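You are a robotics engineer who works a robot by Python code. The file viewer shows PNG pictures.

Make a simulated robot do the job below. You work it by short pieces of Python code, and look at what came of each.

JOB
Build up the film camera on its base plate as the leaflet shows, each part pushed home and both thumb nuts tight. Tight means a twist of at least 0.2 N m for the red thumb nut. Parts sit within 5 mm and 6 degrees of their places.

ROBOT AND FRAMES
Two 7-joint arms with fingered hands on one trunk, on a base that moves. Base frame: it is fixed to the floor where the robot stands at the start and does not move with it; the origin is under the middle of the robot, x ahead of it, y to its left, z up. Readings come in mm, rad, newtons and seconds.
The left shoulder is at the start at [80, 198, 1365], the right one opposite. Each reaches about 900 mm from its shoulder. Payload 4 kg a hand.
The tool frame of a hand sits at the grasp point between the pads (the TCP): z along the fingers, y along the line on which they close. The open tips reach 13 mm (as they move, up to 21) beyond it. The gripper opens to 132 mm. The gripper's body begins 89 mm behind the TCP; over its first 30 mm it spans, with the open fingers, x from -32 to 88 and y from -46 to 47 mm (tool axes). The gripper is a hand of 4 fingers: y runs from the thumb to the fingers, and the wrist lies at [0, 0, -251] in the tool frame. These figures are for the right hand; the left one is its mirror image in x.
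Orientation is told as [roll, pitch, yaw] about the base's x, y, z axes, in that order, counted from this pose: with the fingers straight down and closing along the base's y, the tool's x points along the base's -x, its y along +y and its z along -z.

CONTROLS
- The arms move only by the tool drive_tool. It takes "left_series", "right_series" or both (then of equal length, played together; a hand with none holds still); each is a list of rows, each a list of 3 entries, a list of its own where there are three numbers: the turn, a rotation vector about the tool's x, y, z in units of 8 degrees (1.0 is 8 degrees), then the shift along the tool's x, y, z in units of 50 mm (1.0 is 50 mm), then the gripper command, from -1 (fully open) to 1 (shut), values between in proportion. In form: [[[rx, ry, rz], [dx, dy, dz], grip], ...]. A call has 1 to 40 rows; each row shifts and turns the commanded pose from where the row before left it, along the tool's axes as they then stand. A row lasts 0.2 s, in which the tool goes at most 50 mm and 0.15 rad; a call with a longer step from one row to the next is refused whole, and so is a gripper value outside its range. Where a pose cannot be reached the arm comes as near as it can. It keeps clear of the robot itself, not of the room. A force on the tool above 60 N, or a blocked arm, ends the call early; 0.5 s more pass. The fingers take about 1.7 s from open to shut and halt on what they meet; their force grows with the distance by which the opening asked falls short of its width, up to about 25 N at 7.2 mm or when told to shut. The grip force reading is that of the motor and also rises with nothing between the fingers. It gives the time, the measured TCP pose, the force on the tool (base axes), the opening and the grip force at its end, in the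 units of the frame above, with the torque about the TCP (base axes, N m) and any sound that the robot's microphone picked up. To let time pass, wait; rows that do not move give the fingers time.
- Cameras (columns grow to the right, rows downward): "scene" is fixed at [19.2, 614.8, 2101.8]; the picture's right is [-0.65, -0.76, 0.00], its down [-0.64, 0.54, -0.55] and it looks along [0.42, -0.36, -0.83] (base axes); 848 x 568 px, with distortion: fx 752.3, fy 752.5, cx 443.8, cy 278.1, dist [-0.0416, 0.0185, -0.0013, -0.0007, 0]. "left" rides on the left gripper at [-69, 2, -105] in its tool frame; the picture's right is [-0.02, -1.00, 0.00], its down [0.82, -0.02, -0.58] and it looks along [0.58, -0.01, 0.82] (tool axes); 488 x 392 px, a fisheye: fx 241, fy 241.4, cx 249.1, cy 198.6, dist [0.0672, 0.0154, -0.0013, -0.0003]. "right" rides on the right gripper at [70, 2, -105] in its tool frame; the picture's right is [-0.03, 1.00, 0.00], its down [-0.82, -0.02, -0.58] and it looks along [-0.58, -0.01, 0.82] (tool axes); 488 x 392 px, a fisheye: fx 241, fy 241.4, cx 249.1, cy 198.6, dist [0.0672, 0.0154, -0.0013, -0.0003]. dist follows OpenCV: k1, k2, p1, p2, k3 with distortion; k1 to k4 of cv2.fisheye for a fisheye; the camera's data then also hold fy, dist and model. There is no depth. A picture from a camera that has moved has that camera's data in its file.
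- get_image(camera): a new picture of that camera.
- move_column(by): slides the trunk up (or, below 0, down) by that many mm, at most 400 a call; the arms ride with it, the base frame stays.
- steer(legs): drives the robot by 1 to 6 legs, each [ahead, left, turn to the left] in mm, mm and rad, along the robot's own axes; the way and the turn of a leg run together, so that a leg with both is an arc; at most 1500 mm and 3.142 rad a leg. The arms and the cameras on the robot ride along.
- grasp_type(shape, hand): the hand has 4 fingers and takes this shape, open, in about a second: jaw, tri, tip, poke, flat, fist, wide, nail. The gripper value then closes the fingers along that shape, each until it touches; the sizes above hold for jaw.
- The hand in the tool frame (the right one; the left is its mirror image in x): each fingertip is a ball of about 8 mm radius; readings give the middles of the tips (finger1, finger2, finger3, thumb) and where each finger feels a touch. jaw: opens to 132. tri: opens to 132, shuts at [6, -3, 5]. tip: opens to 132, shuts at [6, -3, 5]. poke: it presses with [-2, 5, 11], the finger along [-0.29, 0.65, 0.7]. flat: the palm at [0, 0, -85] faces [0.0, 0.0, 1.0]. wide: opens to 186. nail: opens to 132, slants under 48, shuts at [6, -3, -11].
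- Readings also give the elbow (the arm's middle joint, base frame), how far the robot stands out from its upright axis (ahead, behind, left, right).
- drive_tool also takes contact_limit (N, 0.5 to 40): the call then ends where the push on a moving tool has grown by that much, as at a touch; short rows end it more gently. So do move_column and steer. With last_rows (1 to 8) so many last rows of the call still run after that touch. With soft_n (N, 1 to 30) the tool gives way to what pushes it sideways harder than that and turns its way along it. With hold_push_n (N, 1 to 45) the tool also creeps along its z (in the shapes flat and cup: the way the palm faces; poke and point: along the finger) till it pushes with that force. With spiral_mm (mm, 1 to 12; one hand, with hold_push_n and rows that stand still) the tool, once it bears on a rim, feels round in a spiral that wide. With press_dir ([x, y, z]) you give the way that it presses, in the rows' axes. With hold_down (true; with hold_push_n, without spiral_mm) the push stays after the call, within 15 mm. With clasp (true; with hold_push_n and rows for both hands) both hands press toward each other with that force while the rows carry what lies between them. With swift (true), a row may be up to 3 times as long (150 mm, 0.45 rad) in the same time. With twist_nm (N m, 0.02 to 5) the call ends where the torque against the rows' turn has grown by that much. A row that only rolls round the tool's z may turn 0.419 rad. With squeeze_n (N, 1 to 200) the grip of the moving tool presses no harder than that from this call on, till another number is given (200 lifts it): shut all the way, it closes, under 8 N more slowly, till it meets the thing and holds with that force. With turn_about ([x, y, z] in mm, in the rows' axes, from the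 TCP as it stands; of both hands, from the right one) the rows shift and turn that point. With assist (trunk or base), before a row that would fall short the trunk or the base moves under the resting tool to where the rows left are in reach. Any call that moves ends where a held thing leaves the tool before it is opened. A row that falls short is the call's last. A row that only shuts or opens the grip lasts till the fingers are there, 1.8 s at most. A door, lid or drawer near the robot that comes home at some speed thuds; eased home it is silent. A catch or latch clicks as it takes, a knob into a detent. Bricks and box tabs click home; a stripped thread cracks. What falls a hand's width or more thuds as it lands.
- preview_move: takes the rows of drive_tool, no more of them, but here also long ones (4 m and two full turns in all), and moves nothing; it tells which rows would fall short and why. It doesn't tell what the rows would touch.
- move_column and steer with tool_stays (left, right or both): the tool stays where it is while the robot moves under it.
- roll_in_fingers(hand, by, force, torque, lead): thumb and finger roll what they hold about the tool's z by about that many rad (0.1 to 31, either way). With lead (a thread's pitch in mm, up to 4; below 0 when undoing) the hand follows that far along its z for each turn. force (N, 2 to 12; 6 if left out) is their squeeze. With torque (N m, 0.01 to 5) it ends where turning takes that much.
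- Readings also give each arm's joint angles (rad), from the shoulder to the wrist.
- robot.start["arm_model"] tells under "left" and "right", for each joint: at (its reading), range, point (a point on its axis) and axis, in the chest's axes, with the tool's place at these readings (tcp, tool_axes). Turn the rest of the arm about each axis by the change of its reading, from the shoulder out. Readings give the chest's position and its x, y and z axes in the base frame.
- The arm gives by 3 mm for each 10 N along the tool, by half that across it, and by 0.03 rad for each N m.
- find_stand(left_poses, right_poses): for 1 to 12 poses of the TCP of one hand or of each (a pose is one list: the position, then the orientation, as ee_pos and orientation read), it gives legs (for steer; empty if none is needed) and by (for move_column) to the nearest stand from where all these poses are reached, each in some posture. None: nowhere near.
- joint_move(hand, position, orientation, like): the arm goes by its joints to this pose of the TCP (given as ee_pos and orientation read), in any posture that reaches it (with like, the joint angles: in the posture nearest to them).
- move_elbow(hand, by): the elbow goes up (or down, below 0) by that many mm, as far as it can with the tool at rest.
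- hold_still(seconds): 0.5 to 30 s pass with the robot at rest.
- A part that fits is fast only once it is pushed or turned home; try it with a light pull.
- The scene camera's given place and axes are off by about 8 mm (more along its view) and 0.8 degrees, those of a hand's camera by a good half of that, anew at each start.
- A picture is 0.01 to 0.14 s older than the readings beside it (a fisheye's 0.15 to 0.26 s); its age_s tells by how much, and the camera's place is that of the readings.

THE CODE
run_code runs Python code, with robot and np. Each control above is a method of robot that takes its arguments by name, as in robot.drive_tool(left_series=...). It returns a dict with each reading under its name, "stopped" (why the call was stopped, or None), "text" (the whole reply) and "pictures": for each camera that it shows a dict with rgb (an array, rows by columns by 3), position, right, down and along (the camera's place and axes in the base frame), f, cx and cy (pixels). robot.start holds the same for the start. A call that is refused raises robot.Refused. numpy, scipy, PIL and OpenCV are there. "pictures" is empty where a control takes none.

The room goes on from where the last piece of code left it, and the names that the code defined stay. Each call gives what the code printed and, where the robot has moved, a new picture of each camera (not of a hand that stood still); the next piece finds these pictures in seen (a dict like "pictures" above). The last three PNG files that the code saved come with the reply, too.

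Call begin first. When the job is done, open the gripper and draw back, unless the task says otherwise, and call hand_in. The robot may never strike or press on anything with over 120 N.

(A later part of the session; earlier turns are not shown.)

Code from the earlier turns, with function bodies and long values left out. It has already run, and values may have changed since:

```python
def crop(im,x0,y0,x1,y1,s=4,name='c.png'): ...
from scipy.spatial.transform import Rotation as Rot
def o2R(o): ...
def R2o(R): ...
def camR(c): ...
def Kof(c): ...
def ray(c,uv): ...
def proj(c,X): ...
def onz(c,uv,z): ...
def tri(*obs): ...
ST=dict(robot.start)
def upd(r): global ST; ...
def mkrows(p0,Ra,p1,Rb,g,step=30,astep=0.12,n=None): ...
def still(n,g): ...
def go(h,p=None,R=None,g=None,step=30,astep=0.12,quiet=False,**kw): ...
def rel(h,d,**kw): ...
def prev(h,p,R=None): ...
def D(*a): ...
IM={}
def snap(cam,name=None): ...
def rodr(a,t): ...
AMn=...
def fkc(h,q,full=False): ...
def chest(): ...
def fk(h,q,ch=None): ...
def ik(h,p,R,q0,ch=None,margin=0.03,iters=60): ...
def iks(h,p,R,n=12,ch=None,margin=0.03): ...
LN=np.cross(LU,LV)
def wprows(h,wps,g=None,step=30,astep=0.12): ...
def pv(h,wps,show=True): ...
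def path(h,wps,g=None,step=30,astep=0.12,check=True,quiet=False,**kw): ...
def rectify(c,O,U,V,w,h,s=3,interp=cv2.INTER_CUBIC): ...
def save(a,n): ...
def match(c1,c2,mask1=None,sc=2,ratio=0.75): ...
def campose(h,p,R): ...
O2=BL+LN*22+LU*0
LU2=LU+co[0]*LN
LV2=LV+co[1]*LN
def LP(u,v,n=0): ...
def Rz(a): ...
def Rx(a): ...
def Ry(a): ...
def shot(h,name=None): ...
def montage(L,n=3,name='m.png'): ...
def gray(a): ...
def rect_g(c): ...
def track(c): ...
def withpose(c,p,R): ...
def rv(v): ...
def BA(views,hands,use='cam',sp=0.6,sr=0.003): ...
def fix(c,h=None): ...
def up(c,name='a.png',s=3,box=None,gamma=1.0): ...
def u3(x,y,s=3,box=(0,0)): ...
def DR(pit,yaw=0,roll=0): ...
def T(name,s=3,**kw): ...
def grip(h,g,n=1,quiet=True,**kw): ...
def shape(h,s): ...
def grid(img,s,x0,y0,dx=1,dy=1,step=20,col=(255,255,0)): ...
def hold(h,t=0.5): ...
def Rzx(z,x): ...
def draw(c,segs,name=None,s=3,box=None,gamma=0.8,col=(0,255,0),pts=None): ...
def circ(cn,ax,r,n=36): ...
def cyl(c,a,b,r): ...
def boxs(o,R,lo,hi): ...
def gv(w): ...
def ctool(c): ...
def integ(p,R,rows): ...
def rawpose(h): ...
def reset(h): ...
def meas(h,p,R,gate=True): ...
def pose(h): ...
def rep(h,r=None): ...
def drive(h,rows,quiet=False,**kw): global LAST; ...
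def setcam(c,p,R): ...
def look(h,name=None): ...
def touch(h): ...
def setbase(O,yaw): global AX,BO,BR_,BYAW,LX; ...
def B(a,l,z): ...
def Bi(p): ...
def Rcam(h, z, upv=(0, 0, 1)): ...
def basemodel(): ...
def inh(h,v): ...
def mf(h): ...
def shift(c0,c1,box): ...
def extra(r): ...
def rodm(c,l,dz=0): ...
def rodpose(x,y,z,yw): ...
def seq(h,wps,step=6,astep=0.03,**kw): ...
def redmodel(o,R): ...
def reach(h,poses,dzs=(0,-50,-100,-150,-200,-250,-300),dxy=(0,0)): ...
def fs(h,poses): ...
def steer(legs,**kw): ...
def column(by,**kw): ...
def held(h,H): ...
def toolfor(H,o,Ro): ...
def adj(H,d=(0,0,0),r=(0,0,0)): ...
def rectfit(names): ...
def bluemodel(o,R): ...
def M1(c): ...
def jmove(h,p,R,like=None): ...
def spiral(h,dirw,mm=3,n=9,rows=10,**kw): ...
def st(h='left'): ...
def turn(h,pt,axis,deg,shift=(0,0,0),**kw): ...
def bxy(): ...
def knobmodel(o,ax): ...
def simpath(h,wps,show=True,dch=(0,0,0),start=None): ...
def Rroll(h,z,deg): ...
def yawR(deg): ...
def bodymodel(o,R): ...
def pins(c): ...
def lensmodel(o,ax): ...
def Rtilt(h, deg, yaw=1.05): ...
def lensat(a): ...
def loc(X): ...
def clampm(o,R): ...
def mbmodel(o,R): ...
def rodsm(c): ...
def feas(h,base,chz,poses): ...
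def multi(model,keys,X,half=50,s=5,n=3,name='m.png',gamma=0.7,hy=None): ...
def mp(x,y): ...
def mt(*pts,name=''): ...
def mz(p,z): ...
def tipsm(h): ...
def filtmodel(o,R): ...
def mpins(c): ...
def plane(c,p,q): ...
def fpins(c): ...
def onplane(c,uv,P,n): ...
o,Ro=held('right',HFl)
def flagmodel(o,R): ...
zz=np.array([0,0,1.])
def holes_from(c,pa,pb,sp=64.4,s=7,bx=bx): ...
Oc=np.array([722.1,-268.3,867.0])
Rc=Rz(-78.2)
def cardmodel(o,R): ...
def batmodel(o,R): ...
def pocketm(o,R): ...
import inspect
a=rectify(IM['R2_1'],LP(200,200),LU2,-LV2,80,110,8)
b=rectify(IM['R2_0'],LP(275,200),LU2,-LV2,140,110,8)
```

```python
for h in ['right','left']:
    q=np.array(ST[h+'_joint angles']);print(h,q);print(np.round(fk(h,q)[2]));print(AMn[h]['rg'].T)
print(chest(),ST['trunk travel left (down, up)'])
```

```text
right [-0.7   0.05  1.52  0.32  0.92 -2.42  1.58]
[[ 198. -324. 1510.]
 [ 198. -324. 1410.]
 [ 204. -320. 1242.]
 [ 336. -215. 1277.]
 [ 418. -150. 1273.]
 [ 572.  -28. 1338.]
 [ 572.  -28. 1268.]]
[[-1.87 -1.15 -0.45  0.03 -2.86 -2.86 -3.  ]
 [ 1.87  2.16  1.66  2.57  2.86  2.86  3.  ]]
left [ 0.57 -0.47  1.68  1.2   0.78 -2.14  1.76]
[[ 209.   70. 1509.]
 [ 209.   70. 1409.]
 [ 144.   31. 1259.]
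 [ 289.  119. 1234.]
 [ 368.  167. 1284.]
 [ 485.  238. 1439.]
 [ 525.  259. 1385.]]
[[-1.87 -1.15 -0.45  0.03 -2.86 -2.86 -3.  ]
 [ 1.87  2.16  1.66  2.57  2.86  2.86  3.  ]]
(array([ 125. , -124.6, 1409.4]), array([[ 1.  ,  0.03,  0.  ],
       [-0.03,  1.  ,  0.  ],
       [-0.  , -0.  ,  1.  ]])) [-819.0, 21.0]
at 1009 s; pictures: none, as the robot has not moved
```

```python
def obB(a0,a1,l0,l1,z0,z1): return (B(0,0,0),np.column_stack([AX,LX,zz]),np.array([a0,l0,z0],float),np.array([a1,l1,z1],float))
def obW(lo,hi,o=(0,0,0),R=np.eye(3)): return (np.array(o,float),R,np.array(lo,float),np.array(hi,float))
OB={'table':obW((440,-900,700),(900,900,860)),
 'body':obB(-119,-1,-45,45,930,1040),'bat':obB(-160,-119,-38,38,940,1039),'lens':obB(-1,104,-32,32,968,1031),'mb':obB(98,170,-56,56,916,1047),
 'tabs':obB(112,130,-20,20,1047,1073),'flag':obB(143,186,-58,58,1047,1113),'red':obB(-1,43,-88,-30,890,992),'bp':obB(-170,200,-70,70,860,930),
 'stud1':obB(-108,-102,13,20,1040,1061),'stud2':obB(-18,-12,13,20,1040,1061),
 'stand':obW((750,-35,860),(850,95,884)),'ant1':obW((650,-430,860),(668,-414,918)),'ant2':obW((472,273,860),(488,289,918)),
 'teal':obW((588,160,860),(626,215,924)),'mon':obW((-46,-11,860),(46,11,942),(502,44.5,0),Rz(-30.5)),
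 'handle':obW((520,280,860),(620,435,890)),'plate':obW((405,450,860),(525,490,896)),
 'nut1':obW((731,-359,860),(756,-334,874)),'nut2':obW((528,-426,860),(553,-401,874)),
 'wall':obW((0,-900,860),(100,900,1800),(872,0,0),Rz(5.8)),
 'leaf':obW((0,0,-20),(425,310,0),O2,np.column_stack([LU2,LV2,LN])),
 'leaf2':obW((0,0,-20),(425,310,0),(715,-460,862),np.column_stack([LU2,LV2,LN])),
 'can':obW((295,525,860),(365,595,985)),'cup':obW((530,600,860),(610,680,960)),'cups':obW((450,-700,860),(700,-500,910))}
def dbox(ob,P):
    o,R,lo,hi=ob;q=(P-o)@R;d=np.maximum(lo-q,q-hi);return np.linalg.norm(np.maximum(d,0),axis=1)+np.minimum(d.max(1),0)
def spheres(h,q,ch,w=45):
    p,R,pts=fk(h,q,ch);S=[];s=1 if h=='right' else -1
    for i,j,r,n in [(1,2,72,'up'),(2,3,68,'elbow'),(3,4,60,'fore'),(4,5,55,'fore'),(5,6,55,'wrist')]:
        for t in np.linspace(0,1,5): S.append((pts[i]+(pts[j]-pts[i])*t,r,n))
    for z,r in[(-160,42),(-125,48)]: S.append((p+R@[0,0,z],r,'palm'))
    S.append((p+R@[s*70,0,-110],24,'cam'));S.append((p+R@[s*50,0,-140],20,'cam'))
    y0=w/2+8;y1=np.interp(w,[0,45,132],[18,40,72]);y2=np.interp(w,[0,45,132],[35,51,66])
    for x in(-18,18):
        for sg in(-1,1):
            for y,z,r in[(y0,5,8),(y1,-14,10),((y1+y2)/2,-28,11),(y2,-42,13),((y2+33)/2,-65,14),(33,-89,15)]: S.append((p+R@[x,sg*y,z],r,'f%+d'%x+('tip' if z==5 else '')))
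    return S
def clear(h,q,ch,w=45,skip=(),k=3):
    S=spheres(h,q,ch,w);P=np.array([s[0] for s in S]);r=np.array([s[1] for s in S]);o=[]
    for n,ob in OB.items():
        if n in skip: continue
        d=dbox(ob,P)-r
        for part in set(s[2] for s in S):
            m=np.array([s[2]==part for s in S]);o.append((round(float(d[m].min())),n,part))
    return sorted(o)[:k]
def CH(b,z=1416): return (np.array([b[0],b[1],z],float),np.eye(3))
def opts(h,b,p,R,z=1416,w=45,n=10,skip=(),k=3):
    Q=[q for q in iks(h,p,R,n,CH(b,z),0.06) if q[5]<0]
    for q in Q[:3]: print('  ',h,b,np.round(q,2),clear(h,q,CH(b,z),w,skip,k))
    if not Q: print('  ',h,b,'none')
e=Rc[:,0];s2=np.sqrt(.5)
Pin=Oc-e*17;Pin[2]=868.3
for nm,xs in[('far',1),('near',-1)]:
    Rp=Rzx((e-zz)*s2,xs*(e+zz)*s2);pp=Pin+Rp@[xs*18,0,-5]
    Rf=Rzx((LX-zz)*s2,xs*(-LX-zz)*s2);pf=B(-60,-35,1085)+Rf@[xs*18,0,-5]
    print(nm,'pick')
    for h,b in[('right',(123,-128)),('right',(160,30)),('right',(176,150)),('left',(160,-200)),('left',(176,-300))]: opts(h,b,pp,Rp,skip=('table',))
    print(nm,'final')
    for h,b in[('right',(-70,-60)),('right',(0,30)),('right',(-70,60)),('left',(-70,-300))]: opts(h,b,pf,Rf)
```

```text
far pick
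   right (123, -128) [-0.46  0.91 -0.21  0.5  -0.2  -1.78 -2.15] [(-8, 'body', 'fore'), (-1, 'stud2', 'fore'), (2, 'stud1', 'fore')]
   right (123, -128) [-0.46  0.99 -0.34  0.54 -0.21 -1.77 -2.14] [(-8, 'body', 'fore'), (0, 'stud2', 'fore'), (3, 'bp', 'f-18')]
   right (160, 30) [-0.18  0.43 -0.15  1.25 -0.2  -1.84 -2.55] [(-32, 'stud1', 'fore'), (-28, 'body', 'fore'), (-10, 'bat', 'fore')]
   right (160, 30) [-0.18  0.32  0.08  1.12 -0.21 -1.83 -2.54] [(-31, 'stud1', 'fore'), (-27, 'body', 'fore'), (-9, 'bat', 'fore')]
   right (176, 150) none
   left (160, -200) [-0.19  0.55 -0.39  1.36  1.19 -1.5  -2.46] [(-43, 'stud1', 'fore'), (-28, 'body', 'fore'), (-27, 'bat', 'fore')]
   left (160, -200) [-0.19  0.33  0.05  1.13  1.19 -1.49 -2.46] [(-42, 'stud1', 'fore'), (-27, 'body', 'fore'), (-26, 'bat', 'fore')]
   left (160, -200) [-0.19  0.52 -0.34  1.34  1.19 -1.5  -2.45] [(-43, 'stud1', 'fore'), (-28, 'body', 'fore'), (-27, 'bat', 'fore')]
   left (176, -300) none
far final
   right (-70, -60) [-0.36 -0.34  0.97  1.42  0.21 -1.56 -0.8 ] [(17, 'body', 'f+18tip'), (34, 'bat', 'f+18tip'), (34, 'body', 'f+18')]
   right (-70, -60) [-0.36 -0.59  1.46  1.01  0.11 -1.34 -0.83] [(17, 'body', 'f+18tip'), (34, 'bat', 'f+18tip'), (34, 'body', 'f+18')]
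   right (0, 30) [-0.14 -0.68  1.01  1.73  0.36 -1.54 -1.01] [(17, 'body', 'f+18tip'), (34, 'bat', 'f+18tip'), (34, 'body', 'f+18')]
   right (0, 30) [-0.14 -0.81  1.2   1.6   0.32 -1.45 -1.04] [(17, 'body', 'f+18tip'), (34, 'bat', 'f+18tip'), (34, 'body', 'f+18')]
   right (0, 30) [-0.14 -0.28  0.38  2.13  0.46 -1.76 -0.93] [(17, 'body', 'f+18tip'), (34, 'bat', 'f+18tip'), (34, 'body', 'f+18')]
   right (-70, 60) [-0.02 -0.41  0.97  1.51  0.44 -1.53 -1.12] [(17, 'body', 'f+18tip'), (34, 'bat', 'f+18tip'), (34, 'body', 'f+18')]
   right (-70, 60) [-0.02 -0.76  1.59  1.01  0.34 -1.24 -1.22] [(17, 'body', 'f+18tip'), (34, 'bat', 'f+18tip'), (34, 'body', 'f+18')]
   right (-70, 60) [-0.02 -0.58  1.26  1.29  0.4  -1.4  -1.16] [(17, 'body', 'f+18tip'), (34, 'bat', 'f+18tip'), (34, 'body', 'f+18')]
   left (-70, -300) [-0.08 -0.55  1.21  1.32  0.34 -1.43  2.08] [(17, 'body', 'f+18tip'), (34, 'bat', 'f+18tip'), (34, 'body', 'f+18')]
   left (-70, -300) [-0.08 -0.44  1.02  1.47  0.37 -1.51  2.1 ] [(17, 'body', 'f+18tip'), (34, 'bat', 'f+18tip'), (34, 'body', 'f+18')]
   left (-70, -300) [-0.08  0.1   0.05  2.1   0.48 -1.77  2.2 ] [(17, 'body', 'f+18tip'), (34, 'bat', 'f+18tip'), (34, 'body', 'f+18')]
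near pick
   right (123, -128) [-0.46  0.85  0.02  0.27 -0.24 -1.72  1.01] [(-5, 'body', 'fore'), (3, 'bp', 'f+18'), (4, 'stud1', 'fore')]
   right (123, -128) [-0.46  0.88 -0.17  0.48 -0.2  -1.78  0.99] [(-8, 'body', 'fore'), (-1, 'stud2', 'fore'), (2, 'stud1', 'fore')]
   right (123, -128) [-0.46  0.99 -0.36  0.54 -0.21 -1.77  1.  ] [(-8, 'body', 'fore'), (0, 'stud2', 'fore'), (3, 'bp', 'f+18')]
   right (160, 30) [-0.18  0.11  0.62  0.67 -0.27 -1.72  0.63] [(-26, 'stud1', 'fore'), (-21, 'body', 'fore'), (-6, 'bat', 'fore')]
   right (160, 30) [-0.18  0.09  1.02  0.09 -0.37 -1.54  0.7 ] [(-11, 'stud1', 'fore'), (-10, 'body', 'fore'), (2, 'bat', 'fore')]
   right (176, 150) [ 0.09  0.01  0.64  0.78 -0.35 -1.51  0.32] [(-40, 'stud1', 'fore'), (-23, 'body', 'fore'), (-17, 'bat', 'fore')]
   right (176, 150) [ 0.09  0.48 -0.39  1.47 -0.28 -1.62  0.28] [(-49, 'stud1', 'fore'), (-31, 'body', 'fore'), (-28, 'bat', 'fore')]
   right (176, 150) [ 0.09 -0.06  1.09  0.22 -0.46 -1.34  0.41] [(-21, 'stud1', 'fore'), (-13, 'body', 'fore'), (-6, 'bat', 'fore')]
   left (160, -200) [-0.19  0.12  0.61  0.67  1.18 -1.39  0.56] [(-34, 'stud1', 'fore'), (-20, 'body', 'fore'), (-14, 'bat', 'fore')]
   left (160, -200) [-0.19  0.4  -0.09  1.22  1.19 -1.5   0.69] [(-43, 'stud1', 'fore'), (-28, 'body', 'fore'), (-27, 'bat', 'fore')]
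   left (160, -200) [-0.19  0.11  0.62  0.66  1.18 -1.39  0.56] [(-34, 'stud1', 'fore'), (-20, 'body', 'fore'), (-14, 'bat', 'fore')]
   left (176, -300) [ 0.04 -0.02  0.72  0.72  1.28 -1.61  0.49] [(-36, 'stud1', 'fore'), (-22, 'body', 'fore'), (-11, 'bat', 'fore')]
   left (176, -300) [ 0.04  0.44 -0.34  1.46  1.31 -1.74  0.65] [(-45, 'stud1', 'fore'), (-32, 'body', 'fore'), (-21, 'bat', 'fore')]
   left (176, -300) [ 0.04  0.42 -0.3   1.44  1.31 -1.74  0.65] [(-45, 'stud1', 'fore'), (-32, 'body', 'fore'), (-21, 'bat', 'fore')]
near final
   right (-70, -60) [-0.36 -0.57  1.42  1.04  0.12 -1.36  2.32] [(17, 'body', 'f-18tip'), (34, 'bat', 'f-18tip'), (34, 'body', 'f-18')]
   right (-70, -60) [-0.36 -0.61  1.5   0.97  0.1  -1.32  2.31] [(17, 'body', 'f-18tip'), (34, 'bat', 'f-18tip'), (34, 'body', 'f-18')]
   right (-70, -60) [-0.36 -0.64  1.58  0.89  0.08 -1.28  2.31] [(17, 'body', 'f-18tip'), (34, 'bat', 'f-18tip'), (34, 'body', 'f-18')]
   right (0, 30) [-0.14 -0.9   1.34  1.5   0.29 -1.38  2.09] [(17, 'body', 'f-18tip'), (34, 'bat', 'f-18tip'), (34, 'body', 'f-18')]
   right (0, 30) [-0.14 -0.24  0.32  2.17  0.46 -1.78  2.22] [(17, 'body', 'f-18tip'), (34, 'bat', 'f-18tip'), (34, 'body', 'f-18')]
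   right (0, 30) [-0.14 -0.22  0.29  2.19  0.47 -1.78  2.22] [(17, 'body', 'f-18tip'), (34, 'bat', 'f-18tip'), (34, 'body', 'f-18')]
   right (-70, 60) [-0.02 -0.63  1.35  1.21  0.38 -1.36  1.96] [(17, 'body', 'f-18tip'), (34, 'bat', 'f-18tip'), (34, 'body', 'f-18')]
   right (-70, 60) [-0.02  0.28 -0.31  2.29  0.55 -1.78  2.13] [(17, 'body', 'f-18tip'), (34, 'bat', 'f-18tip'), (34, 'body', 'f-18')]
   right (-70, 60) [-0.02 -0.35  0.87  1.59  0.46 -1.57  2.04] [(17, 'body', 'f-18tip'), (34, 'bat', 'f-18tip'), (34, 'body', 'f-18')]
   left (-70, -300) [-0.08 -0.35  0.87  1.58  0.39 -1.57 -1.02] [(17, 'body', 'f-18tip'), (34, 'bat', 'f-18tip'), (34, 'body', 'f-18')]
   left (-70, -300) [-0.08 -0.7   1.49  1.09  0.28 -1.29 -1.11] [(17, 'body', 'f-18tip'), (34, 'bat', 'f-18tip'), (34, 'body', 'f-18')]
at 1009 s; pictures: none, as the robot has not moved
```

```python
Pin=Oc-e*18.5;Pin[2]=868.3
Rp=Rzx(-zz,-e);pp=Pin+Rp@[18,0,-5];print(pp,R2o(Rp))
for b in[(123,-128),(160,-128),(176,-60),(176,-125)]: opts('right',b,pp,Rp,skip=('table',),w=55,k=4)
simpath('right',[((600,-60,1110),Rp),((715,-150,1100),Rp),(pp+[0,0,180],Rp),(pp+[0,0,80],Rp),(pp,Rp)])
Rf=Rzx(LX,zz)
for z in(1057,1100):
  pf=B(-60,-35,z)+Rf@[18,0,-5]
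  print('final',pf)
  for b in[(-100,-60),(-150,-60),(-150,60),(-100,-196),(-200,0)]: opts('right',b,pf,Rf,n=6)
```

```text
[ 714.64 -232.57  873.3 ] [ 0.    0.   -1.36]
   right (123, -128) [-0.18  0.39  0.59  0.47  0.54 -1.74  0.51] [(0, 'bp', 'f+18'), (7, 'bp', 'f-18'), (11, 'flag', 'fore'), (22, 'bp', 'f+18tip')]
   right (123, -128) [-0.18  0.43  0.4   0.69  0.58 -1.84  0.55] [(0, 'bp', 'f+18'), (5, 'flag', 'fore'), (7, 'bp', 'f-18'), (16, 'tabs', 'fore')]
   right (123, -128) [-0.18  0.38  0.65  0.4   0.52 -1.71  0.5 ] [(0, 'bp', 'f+18'), (7, 'bp', 'f-18'), (14, 'flag', 'fore'), (22, 'bp', 'f+18tip')]
   right (160, -128) [-0.19  0.16  0.78  0.57  0.57 -1.82  0.56] [(0, 'bp', 'f+18'), (3, 'flag', 'fore'), (7, 'bp', 'f-18'), (16, 'tabs', 'fore')]
   right (160, -128) [-0.19  0.64 -0.39  1.42  0.7  -2.06  0.68] [(-5, 'tabs', 'fore'), (-2, 'flag', 'fore'), (-2, 'mb', 'fore'), (0, 'bp', 'f+18')]
   right (160, -128) [-0.19  0.32  0.28  1.04  0.67 -2.01  0.66] [(-2, 'flag', 'fore'), (-1, 'tabs', 'fore'), (0, 'bp', 'f+18'), (5, 'mb', 'fore')]
   right (176, -60) [-0.05  0.02  0.88  0.64  0.59 -1.86  0.44] [(0, 'bp', 'f+18'), (7, 'bp', 'f-18'), (22, 'bp', 'f+18tip'), (26, 'tabs', 'fore')]
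   right (176, -60) [-0.05  0.56 -0.39  1.55  0.74 -2.13  0.58] [(0, 'bp', 'f+18'), (3, 'mb', 'fore'), (7, 'bp', 'f-18'), (8, 'tabs', 'fore')]
   right (176, -60) [-0.05 -0.    1.21  0.16  0.49 -1.64  0.34] [(0, 'bp', 'f+18'), (7, 'bp', 'f-18'), (22, 'bp', 'f+18tip'), (27, 'mb', 'f-18')]
   right (176, -125) [-0.19  0.06  0.85  0.61  0.58 -1.85  0.57] [(0, 'bp', 'f+18'), (1, 'flag', 'fore'), (7, 'bp', 'f-18'), (14, 'tabs', 'fore')]
   right (176, -125) [-0.19  0.58 -0.37  1.5   0.72 -2.11  0.71] [(-9, 'mb', 'fore'), (-8, 'tabs', 'fore'), (-2, 'flag', 'fore'), (0, 'bp', 'f+18')]
   right (176, -125) [-0.19  0.31  0.17  1.21  0.71 -2.08  0.7 ] [(-7, 'tabs', 'fore'), (-5, 'mb', 'fore'), (-2, 'flag', 'fore'), (0, 'bp', 'f+18')]
q [-0.61  0.1   1.51  0.32  1.   -2.52  1.37] err 0.0 min6 2.47 j3rel [  87. -191. -167.] j4 [ 351. -224. 1286.] wrist [ 600.  -60. 1361.]
q [-0.35  0.47  1.08  0.34  0.92 -2.41  1.04] err 0.0 min6 2.41 j3rel [ 145. -176. -150.] j4 [ 429. -246. 1291.] wrist [ 715. -150. 1351.]
q [-0.2   0.3   1.07  0.48  0.89 -2.36  0.86] err 0.0 min6 2.36 j3rel [ 122. -191. -160.] j4 [ 416. -286. 1252.] wrist [ 715. -233. 1305.]
q [-0.2   0.31  0.8   0.58  0.7  -2.07  0.67] err 0.0 min6 2.07 j3rel [ 123. -191. -160.] j4 [ 412. -286. 1207.] wrist [ 715. -233. 1205.]
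q [-0.2   0.41  0.54  0.54  0.56 -1.79  0.53] err 0.0 min6 1.79 j3rel [ 139. -188. -154.] j4 [ 418. -285. 1186.] wrist [ 715. -233. 1125.]
final [ 534.21 -126.04 1075.  ]
   right (-100, -60) [-0.39  0.07 -0.21  1.83 -1.16 -0.45  2.94] [(10, 'body', 'f-18'), (10, 'body', 'f-18tip'), (21, 'bat', 'f-18')]
   right (-100, -60) [-0.39  0.07 -0.21  1.83 -1.16 -0.45  2.94] [(10, 'body', 'f-18'), (10, 'body', 'f-18tip'), (21, 'bat', 'f-18')]
   right (-100, -60) [-0.39  0.07 -0.21  1.83 -1.16 -0.45  2.94] [(10, 'body', 'f-18'), (10, 'body', 'f-18tip'), (21, 'bat', 'f-18')]
   right (-150, -60) [-0.34  0.2  -0.21  1.67 -1.19 -0.39  2.94] [(10, 'body', 'f-18'), (10, 'body', 'f-18tip'), (21, 'bat', 'f-18')]
   right (-150, -60) [-0.34  0.2  -0.21  1.67 -1.19 -0.39  2.94] [(10, 'body', 'f-18'), (10, 'body', 'f-18tip'), (21, 'bat', 'f-18')]
   right (-150, 60) [-0.02  0.08 -0.1   1.69  0.01 -0.12  1.62] [(9, 'body', 'f-18'), (9, 'body', 'f-18tip'), (21, 'bat', 'f-18')]
   right (-150, 60) [-0.02 -0.28  0.67  1.18 -2.8  -0.01 -1.91] [(9, 'body', 'f-18'), (9, 'body', 'f-18tip'), (21, 'bat', 'f-18')]
   right (-150, 60) [-0.02 -0.26  0.61  1.22 -0.28 -0.01  1.85] [(9, 'body', 'f-18'), (9, 'body', 'f-18tip'), (21, 'bat', 'f-18')]
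   right (-100, -196) [-0.71 -0.11  0.65  0.99 -1.41 -0.81 -2.87] [(9, 'body', 'f-18'), (9, 'body', 'f-18tip'), (21, 'bat', 'f-18')]
   right (-200, 0) [-0.16  0.28 -0.16  1.51 -1.14 -0.18  2.8 ] [(9, 'body', 'f-18'), (9, 'body', 'f-18tip'), (21, 'bat', 'f-18')]
   right (-200, 0) [-0.16  0.25 -0.1   1.48 -1.15 -0.18  2.8 ] [(9, 'body', 'f-18'), (9, 'body', 'f-18tip'), (21, 'bat', 'f-18')]
final [ 534.21 -126.04 1118.  ]
   right (-100, -60) [-0.4  -0.28  0.49  1.55 -1.02 -0.48  2.8 ] [(51, 'body', 'f-18'), (52, 'body', 'f-18tip'), (55, 'stud1', 'f-18tip')]
   right (-100, -60) [-0.4  -0.74  1.57  0.56 -1.86 -0.48 -2.58] [(51, 'body', 'f-18'), (52, 'body', 'f-18tip'), (55, 'stud1', 'f-18tip')]
   right (-100, -60) [-0.4   0.02 -0.1   1.9  -0.88 -0.52  2.67] [(51, 'body', 'f-18'), (52, 'body', 'f-18tip'), (55, 'stud1', 'f-18tip')]
   right (-150, -60) [-0.34 -0.11  0.43  1.42 -1.   -0.42  2.75] [(51, 'body', 'f-18'), (52, 'body', 'f-18tip'), (55, 'stud1', 'f-18tip')]
   right (-150, -60) [-0.34  0.07  0.07  1.64 -0.89 -0.45  2.65] [(51, 'body', 'f-18'), (52, 'body', 'f-18tip'), (55, 'stud1', 'f-18tip')]
   right (-150, -60) [-0.34  0.19 -0.17  1.78 -0.87 -0.46  2.63] [(51, 'body', 'f-18'), (52, 'body', 'f-18tip'), (55, 'stud1', 'f-18tip')]
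   right (-150, 60) [-0.02 -0.49  1.11  0.95 -0.39 -0.01  1.97] [(51, 'body', 'f-18'), (52, 'body', 'f-18tip'), (55, 'stud1', 'f-18tip')]
   right (-150, 60) [-0.02 -0.5   1.14  0.92 -2.8  -0.01 -1.91] [(51, 'body', 'f-18'), (52, 'body', 'f-18tip'), (55, 'stud1', 'f-18tip')]
   right (-150, 60) [-0.02 -0.49  1.13  0.94 -1.77 -0.   -2.94] [(51, 'body', 'f-18'), (52, 'body', 'f-18tip'), (55, 'stud1', 'f-18tip')]
   right (-100, -196) none
   right (-200, 0) [-0.16  0.02  0.38  1.32 -0.72 -0.24  2.4 ] [(51, 'body', 'f-18'), (52, 'body', 'f-18tip'), (55, 'stud1', 'f-18tip')]
   right (-200, 0) [-0.16  0.09  0.24  1.42 -0.65 -0.26  2.34] [(51, 'body', 'f-18'), (52, 'body', 'f-18tip'), (55, 'stud1', 'f-18tip')]
   right (-200, 0) [-0.16  0.26 -0.11  1.62 -0.57 -0.28  2.27] [(51, 'body', 'f-18'), (52, 'body', 'f-18tip'), (55, 'stud1', 'f-18tip')]
at 1009 s; pictures: none, as the robot has not moved
```

```python
def sto(x,y,hd=0.0,**kw):
    b=ST['robot x, y, heading'];d=Rz(-np.degrees(b[2]))@np.array([x-b[0],y-b[1],0]);return steer([[float(d[0]),float(d[1]),float(hd-b[2])]],**kw)
def simc(h,wps,w=45,skip=(),base=None,chz=None,q0=None,start=None):
    ch=chest() if base is None else CH(base,chz or 1416)
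    p0,Ra=start or pose(h);q=np.array(ST[h+'_joint angles']) if q0 is None else q0
    for wp in wps:
        p=p0 if wp[0] is None else np.array(wp[0],float);R=Ra if wp[1] is None else wp[1]
        v=Rot.from_matrix(Ra.T@R).as_rotvec();n=int(max(2,np.linalg.norm(p-p0)/30,np.linalg.norm(v)/0.12));m6=9;em=0;cl=[]
        for t in np.linspace(0,1,n+1)[1:]:
            q,e_,a=ik(h,p0+(p-p0)*t,Ra@rv(v*t),q,ch);m6=min(m6,abs(q[5]));em=max(em,e_+300*a);cl+=clear(h,q,ch,w,skip,4)
        seen_=set();o=[]
        for c_ in sorted(cl):
            if c_[1:] not in seen_: seen_.add(c_[1:]);o.append(c_)
        print(np.round(q,2),'err %.1f m6 %.2f'%(em,m6),o[:3]);p0,Ra=p,R
    return q
def clr(h,skip=(),k=3): print(h,np.array(ST[h+'_joint angles']),clear(h,np.array(ST[h+'_joint angles']),chest(),ST[h+'_opening'],skip,k))
OB['bp']=obB(-170,200,-70,70,860,875);OB['bp2']=obB(-125,200,-45,45,860,932)
sto(150,-10)
clr('left');clr('right')
W=[((690,-100,1110),Rp),(pp+[0,0,200],Rp),(pp+[0,0,60],Rp)]
simc('right',W+[(pp,Rp)],55,('table',))
```

```text
base [145.8, -6.8, -0.004] chest [151.9, -1.7, 1409.3] stop None
left t 1011.0 p [ 644.8  447.6 1243.9] z [0.559, 0.307, -0.77] x [-0.824, 0.097, -0.559] F [ 0.3 -0.7 -1.1] T [ 0.   -0.02  0.  ] open 130.6 gf 0.0 stop None
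right t 1011.0 p [ 596.8  105.8 1085.4] z [0.0, -0.006, -1.0] x [-0.036, 0.999, -0.006] F [ 0.3 -0.2  0.1] T [-0.02  0.02 -0.01] open 79.8 gf 0.0 stop None
left [ 0.57 -0.47  1.68  1.2   0.78 -2.14  1.76] [(156, 'leaf', 'f-18tip'), (156, 'wall', 'f-18tip'), (165, 'wall', 'f-18')]
right [-0.7   0.05  1.52  0.33  0.92 -2.42  1.58] [(110, 'bat', 'f-18tip'), (116, 'bat', 'f-18'), (132, 'leaf', 'f+18tip')]
[-0.22  0.05  1.51  0.41  1.06 -2.59  1.07] err 0.0 m6 2.45 [(46, 'stud1', 'f-18tip'), (48, 'bat', 'f-18tip'), (51, 'body', 'f-18tip')]
[ 0.06  0.1   1.29  0.55  1.01 -2.52  0.73] err 0.0 m6 2.52 [(52, 'mb', 'f-18tip'), (53, 'mb', 'f-18'), (55, 'body', 'f+18tip')]
[ 0.06  0.12  0.86  0.72  0.72 -2.11  0.45] err 0.0 m6 2.11 [(27, 'mb', 'f-18'), (38, 'lens', 'f+18'), (40, 'bp2', 'f+18')]
[ 0.06  0.18  0.68  0.7   0.61 -1.9   0.34] err 0.0 m6 1.90 [(15, 'bp', 'f+18'), (21, 'bp', 'f-18'), (22, 'bp', 'f+18tip')]
at 1011 s; pictures: scene, right, left
```

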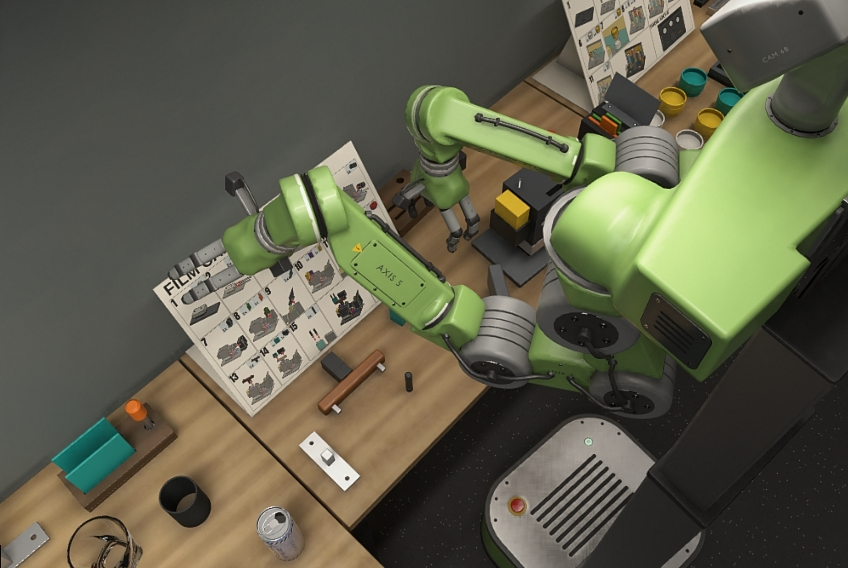

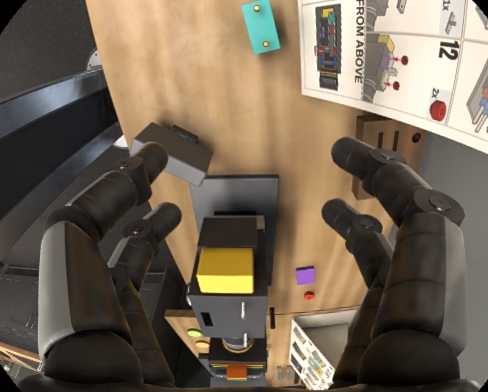

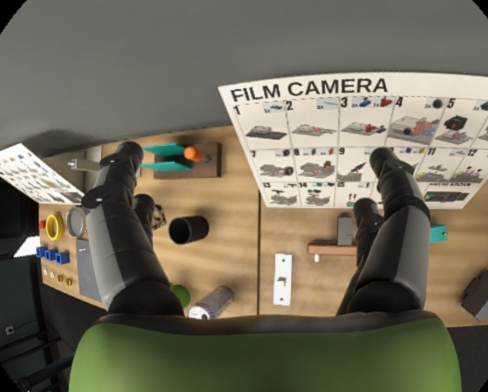

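```python
look('right','MO1')
path('right',[((690,-100,1110),Rp),(pp+[0,0,200],Rp)],g=gv(56));look('right','CD0')
path('right',[(pp+[0,0,35],Rp)]);go('right',pp+[0,0,35],Rp,quiet=True)
c=look('right','CD1');clr('right')
draw(c,cardmodel(Oc,Rc),'a.png',6,(160,110,340,290),pts=c['tips'])
multi(cardmodel(Oc,Rc),['CD0','CD1','FL1'],Oc,half=50,s=5)
```

```text
right t 1015.2 p [ 715.7 -233.2 1072.7] z [-0.001, -0.0, -1.0] x [-0.204, 0.979, 0.0] F [-0.6 -0.5  0. ] T [ 0.03 -0.01  0.02] open 55.0 gf 0.0 stop None
right t 1017.4 p [ 714.7 -231.8  908.5] z [0.001, 0.001, -1.0] x [-0.204, 0.979, 0.001] F [ 0.2  0.2 -0.6] T [ 0.02  0.04 -0.02] open 55.0 gf 0.0 stop None
right [ 0.05  0.13  0.82  0.68  0.66 -1.99  0.39] [(25, 'mb', 'f-18'), (28, 'bp2', 'f+18'), (32, 'bp', 'f+18tip')]
at 1018 s; pictures: scene, right, left, a.png, m.png
```

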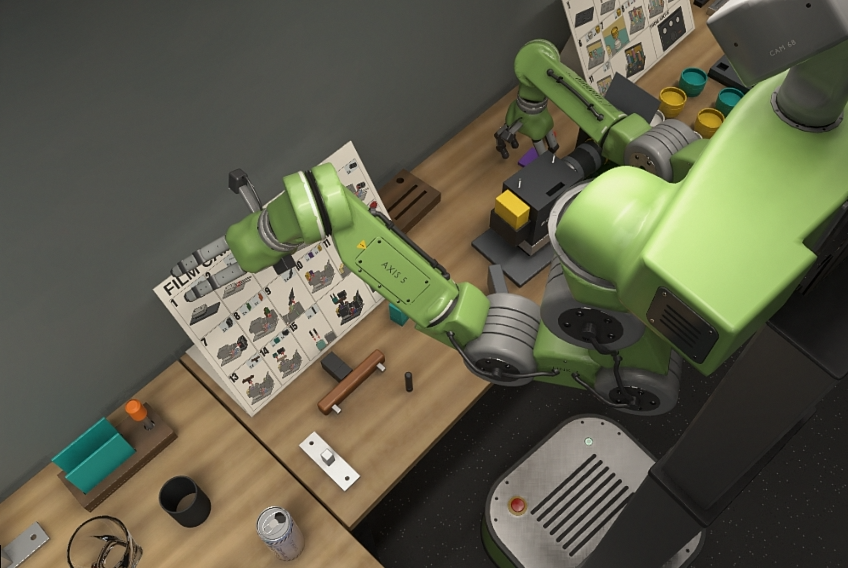

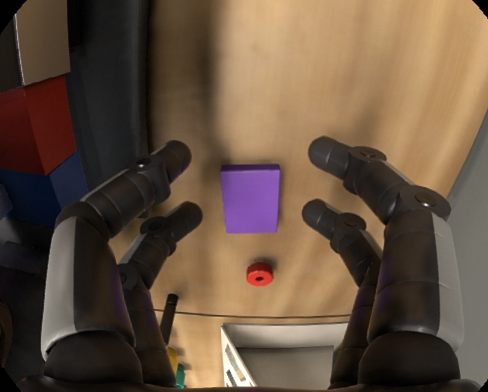

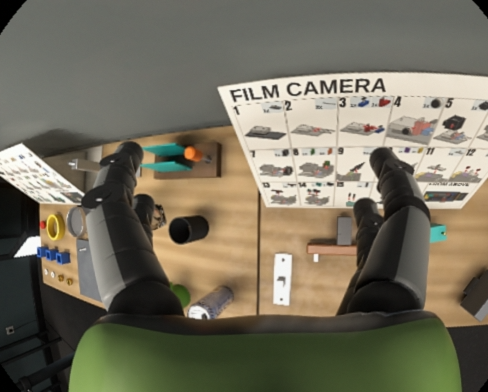

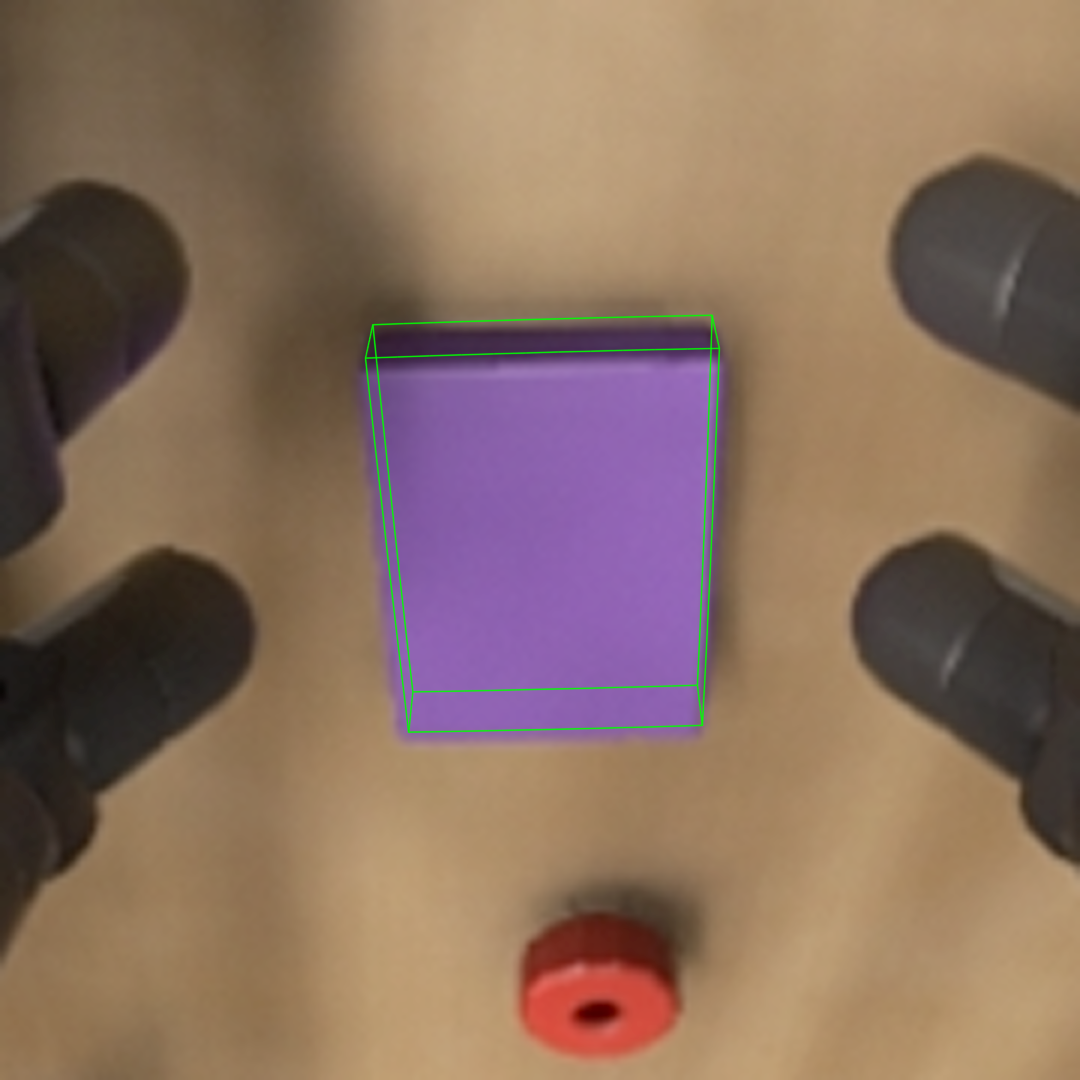

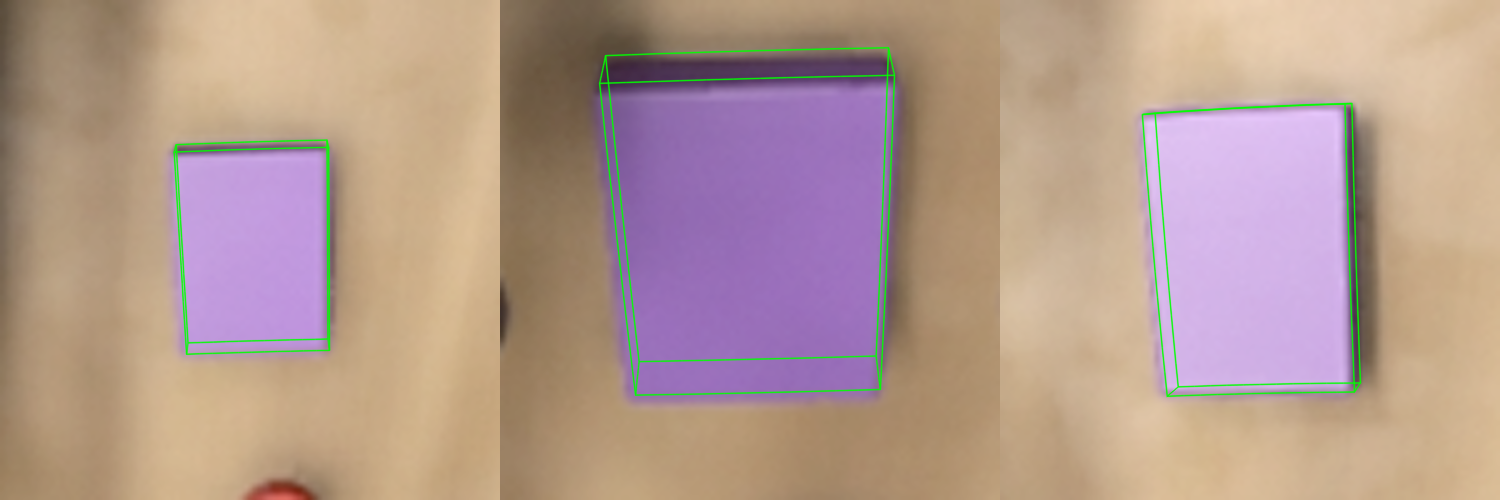

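```python
cs=[(362,368),(721,362),(704,741),(398,743)];fs=[(1143,112),(1347,106),(1356,392),(1163,398)]
C=[]
for a,b in zip(cs,fs):
    X,er=tri((IM['CD1'],u3(*a,s=6,box=(160,110))),mp(*b));print(np.round(X,1),np.abs(er).max())
    C.append(onz(IM['CD1'],u3(*a,s=6,box=(160,110)),868.6))
C=np.array(C);print(C,C.mean(0),[np.linalg.norm(C[i]-C[(i+1)%4]) for i in range(4)])
d=(C[2]+C[3]-C[0]-C[1]);print(np.degrees(np.arctan2(d[1],d[0])));d2=C[1]+C[2]-C[0]-C[3];print(np.degrees(np.arctan2(d2[1],d2[0]))-90)
```

```text
[ 697.8 -244.7  869.3] 0.8
[ 735.9 -237.6  868.7] 0.5
[ 747.1 -291.1  870.2] 0.6
[ 708.1 -299.9  868.7] 0.6
[[ 697.28 -245.41  868.6 ]
 [ 735.66 -237.88  868.6 ]
 [ 747.28 -292.99  868.6 ]
 [ 707.67 -300.35  868.6 ]] [ 721.97 -269.16  868.6 ] [np.float64(39.10357066096557), np.float64(56.32191077781479), np.float64(40.29093755721663), np.float64(55.915319690796984)]
-78.69297407598928
-79.18480042623224
at 1018 s; pictures: none, as the robot has not moved
```

```python
Oc=np.array([722.0,-268.9,868.9]);Rc=Rz(-78.9);CT=9;e=Rc[:,0]
def cardmodel(o,R): return boxs(o,R,(-27.8,-19.7,-CT),(27.8,19.7,0))
Pin=Oc-e*18.5;Pin[2]=868.3
Rp=Rzx(-zz,-e);pp=Pin+Rp@[18,0,-5]
go('right',pp+[0,0,10],Rp,g=gv(50),step=12);print(np.array(ST['right_fingertips']))
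go('right',pp+[0,0,-4],Rp,step=2,contact_limit=2);print(mf('right'),touch('right'));print(np.array(ST['right_fingertips']))
c=look('right','CD2');draw(c,cardmodel(Oc,Rc),'a.png',6,(160,110,340,290))
```

```text
right t 1019.4 p [ 714.9 -233.1  883.5] z [0.0, 0.001, -1.0] x [-0.193, 0.981, 0.001] F [-0.2 -0.4 -0.1] T [ 0.01 -0.01  0.  ] open 48.5 gf 0.0 stop None
[[ 17.5  33.    5.4]
 [-18.1  33.3   4.9]
 [-17.2 -31.6   5.2]
 [ 18.3 -31.3   5.7]]
right t 1021.3 p [ 715.7 -234.   874.3] z [0.0, 0.003, -1.0] x [-0.195, 0.981, 0.003] F [0.4 0.7 0.1] T [ 0.    0.02 -0.01] open 49.0 gf 0.1 stop stopped in row 7 (right hand): the force on the tool changed by as much as was asked; the commanded pose now lies on the row's line, as far along as the tool got
meanF [-0.04 -0.02  0.33] T [-0.05 -0.01  0.02] B [ 51.3 139.5 874.3]
[-0.04 -0.02  0.33] {}
[[ 17.5  33.    5.4]
 [-18.1  33.3   4.9]
 [-18.1 -33.4   5.2]
 [ 18.2 -33.4   5.9]]
at 1022 s; pictures: scene, right, a.png
```

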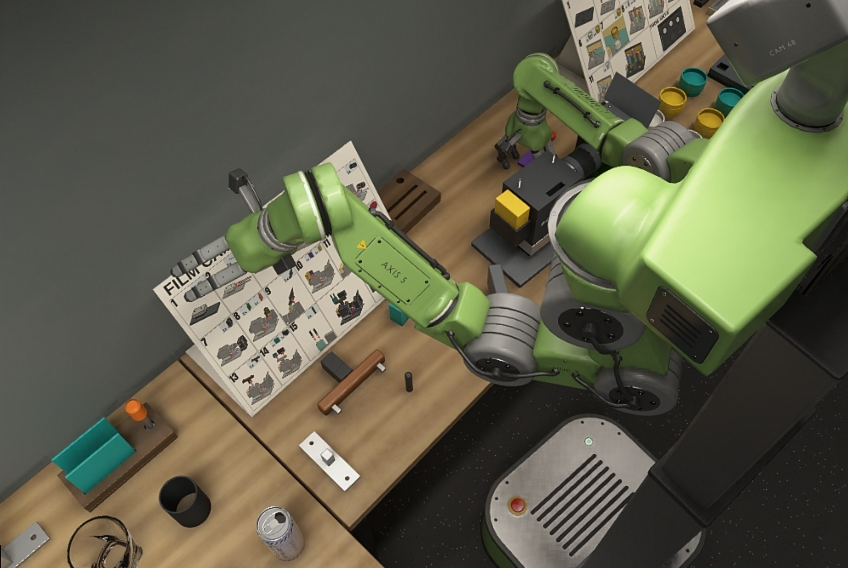

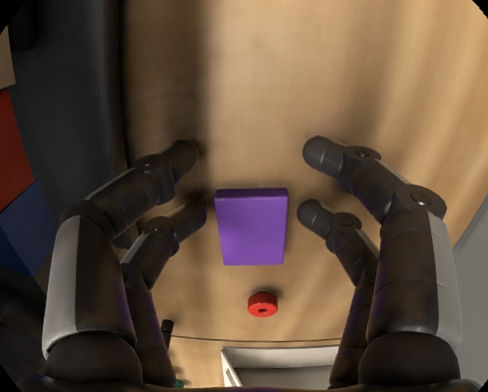

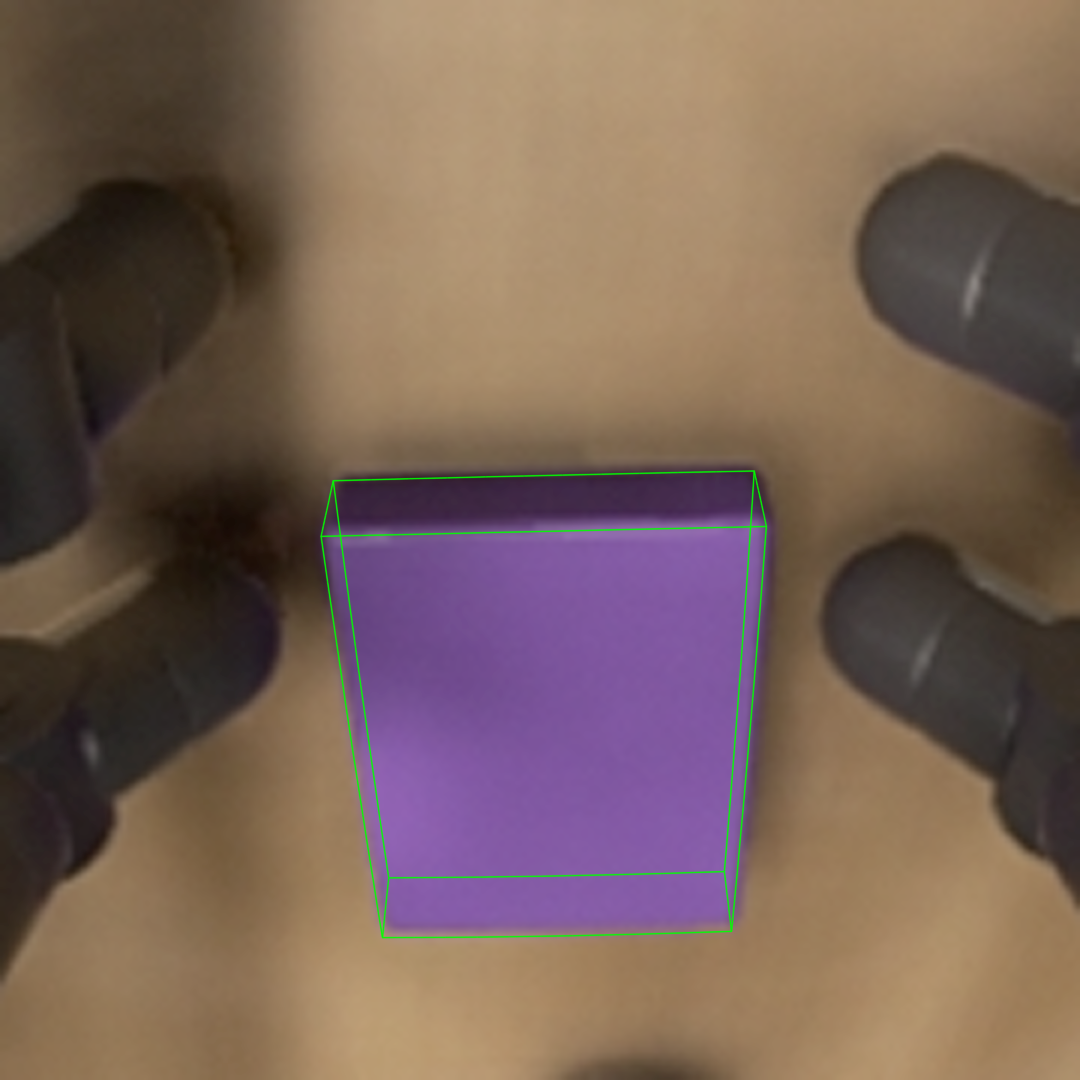

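```python
grip('right',gv(44),2,hold_push_n=3);rep('right')
grip('right',gv(31.5),3,squeeze_n=7,hold_push_n=3);rep('right');print(touch('right'))
grip('right',gv(26.5),3);rep('right');print(touch('right'));print(np.array(ST['right_fingertips']))
c=look('right','CD3');p,R=pose('right');Hc=(R.T@(Oc-p),R.T@Rc);print(Hc)
a1=draw(c,cardmodel(Oc,Rc),None,5,(170,120,330,280))
rel('right',[0,0,10],step=4);c=look('right','CD4');print(touch('right'))
a2=draw(c,cardmodel(*held('right',Hc)),None,5,(170,120,330,280));montage([a1,a2],2)
```

```text
right t 1023.4 p [ 716.  -233.7  874. ] z [0.005, 0.002, -1.0] x [-0.195, 0.981, 0.001] F [-0.5  0.4  6. ] T [-0.06  0.   -0.03] open 43.3 gf 0.0 stop None
right t 1024.9 p [ 715.5 -233.8  874.3] z [0.004, -0.004, -1.0] x [-0.195, 0.981, -0.005] F [ 0.1 -0.9  5.2] T [-0.11  0.   -0.01] open 31.5 gf 0.1 stop None
{'right_touch': [None, [-17.9, 21.6, 10.1], [-17.3, -22.8, 11.0], None]}
right t 1026.2 p [ 715.6 -233.7  874.5] z [0.004, -0.004, -1.0] x [-0.195, 0.981, -0.005] F [-1.1 -0.6  5.3] T [-0.08  0.01  0.01] open 27.6 gf 0.0 stop None
{'right_touch': [None, [-18.3, 20.7, 9.6], [-18.2, -21.4, 9.7], None]}
[[ 17.6  20.8   4.6]
 [-18.1  26.1   6. ]
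 [-17.8 -26.    6. ]
 [ 17.9 -21.1   5.1]]
(array([-35.61,   0.02,   5.95]), array([[-1.  , -0.  , -0.01],
       [-0.  ,  1.  ,  0.  ],
       [ 0.01,  0.  , -1.  ]]))
right t 1028.6 p [ 713.8 -234.1  883.4] z [0.001, -0.002, -1.0] x [-0.195, 0.981, -0.002] F [ 0.5 -0.4 -0.7] T [0.03 0.03 0.03] open 27.2 gf 0.2 stop None
{'right_touch': [None, [-18.5, 19.8, 8.6], [-18.5, -20.4, 7.7], None]}
at 1029 s; pictures: scene, right, m.png
```

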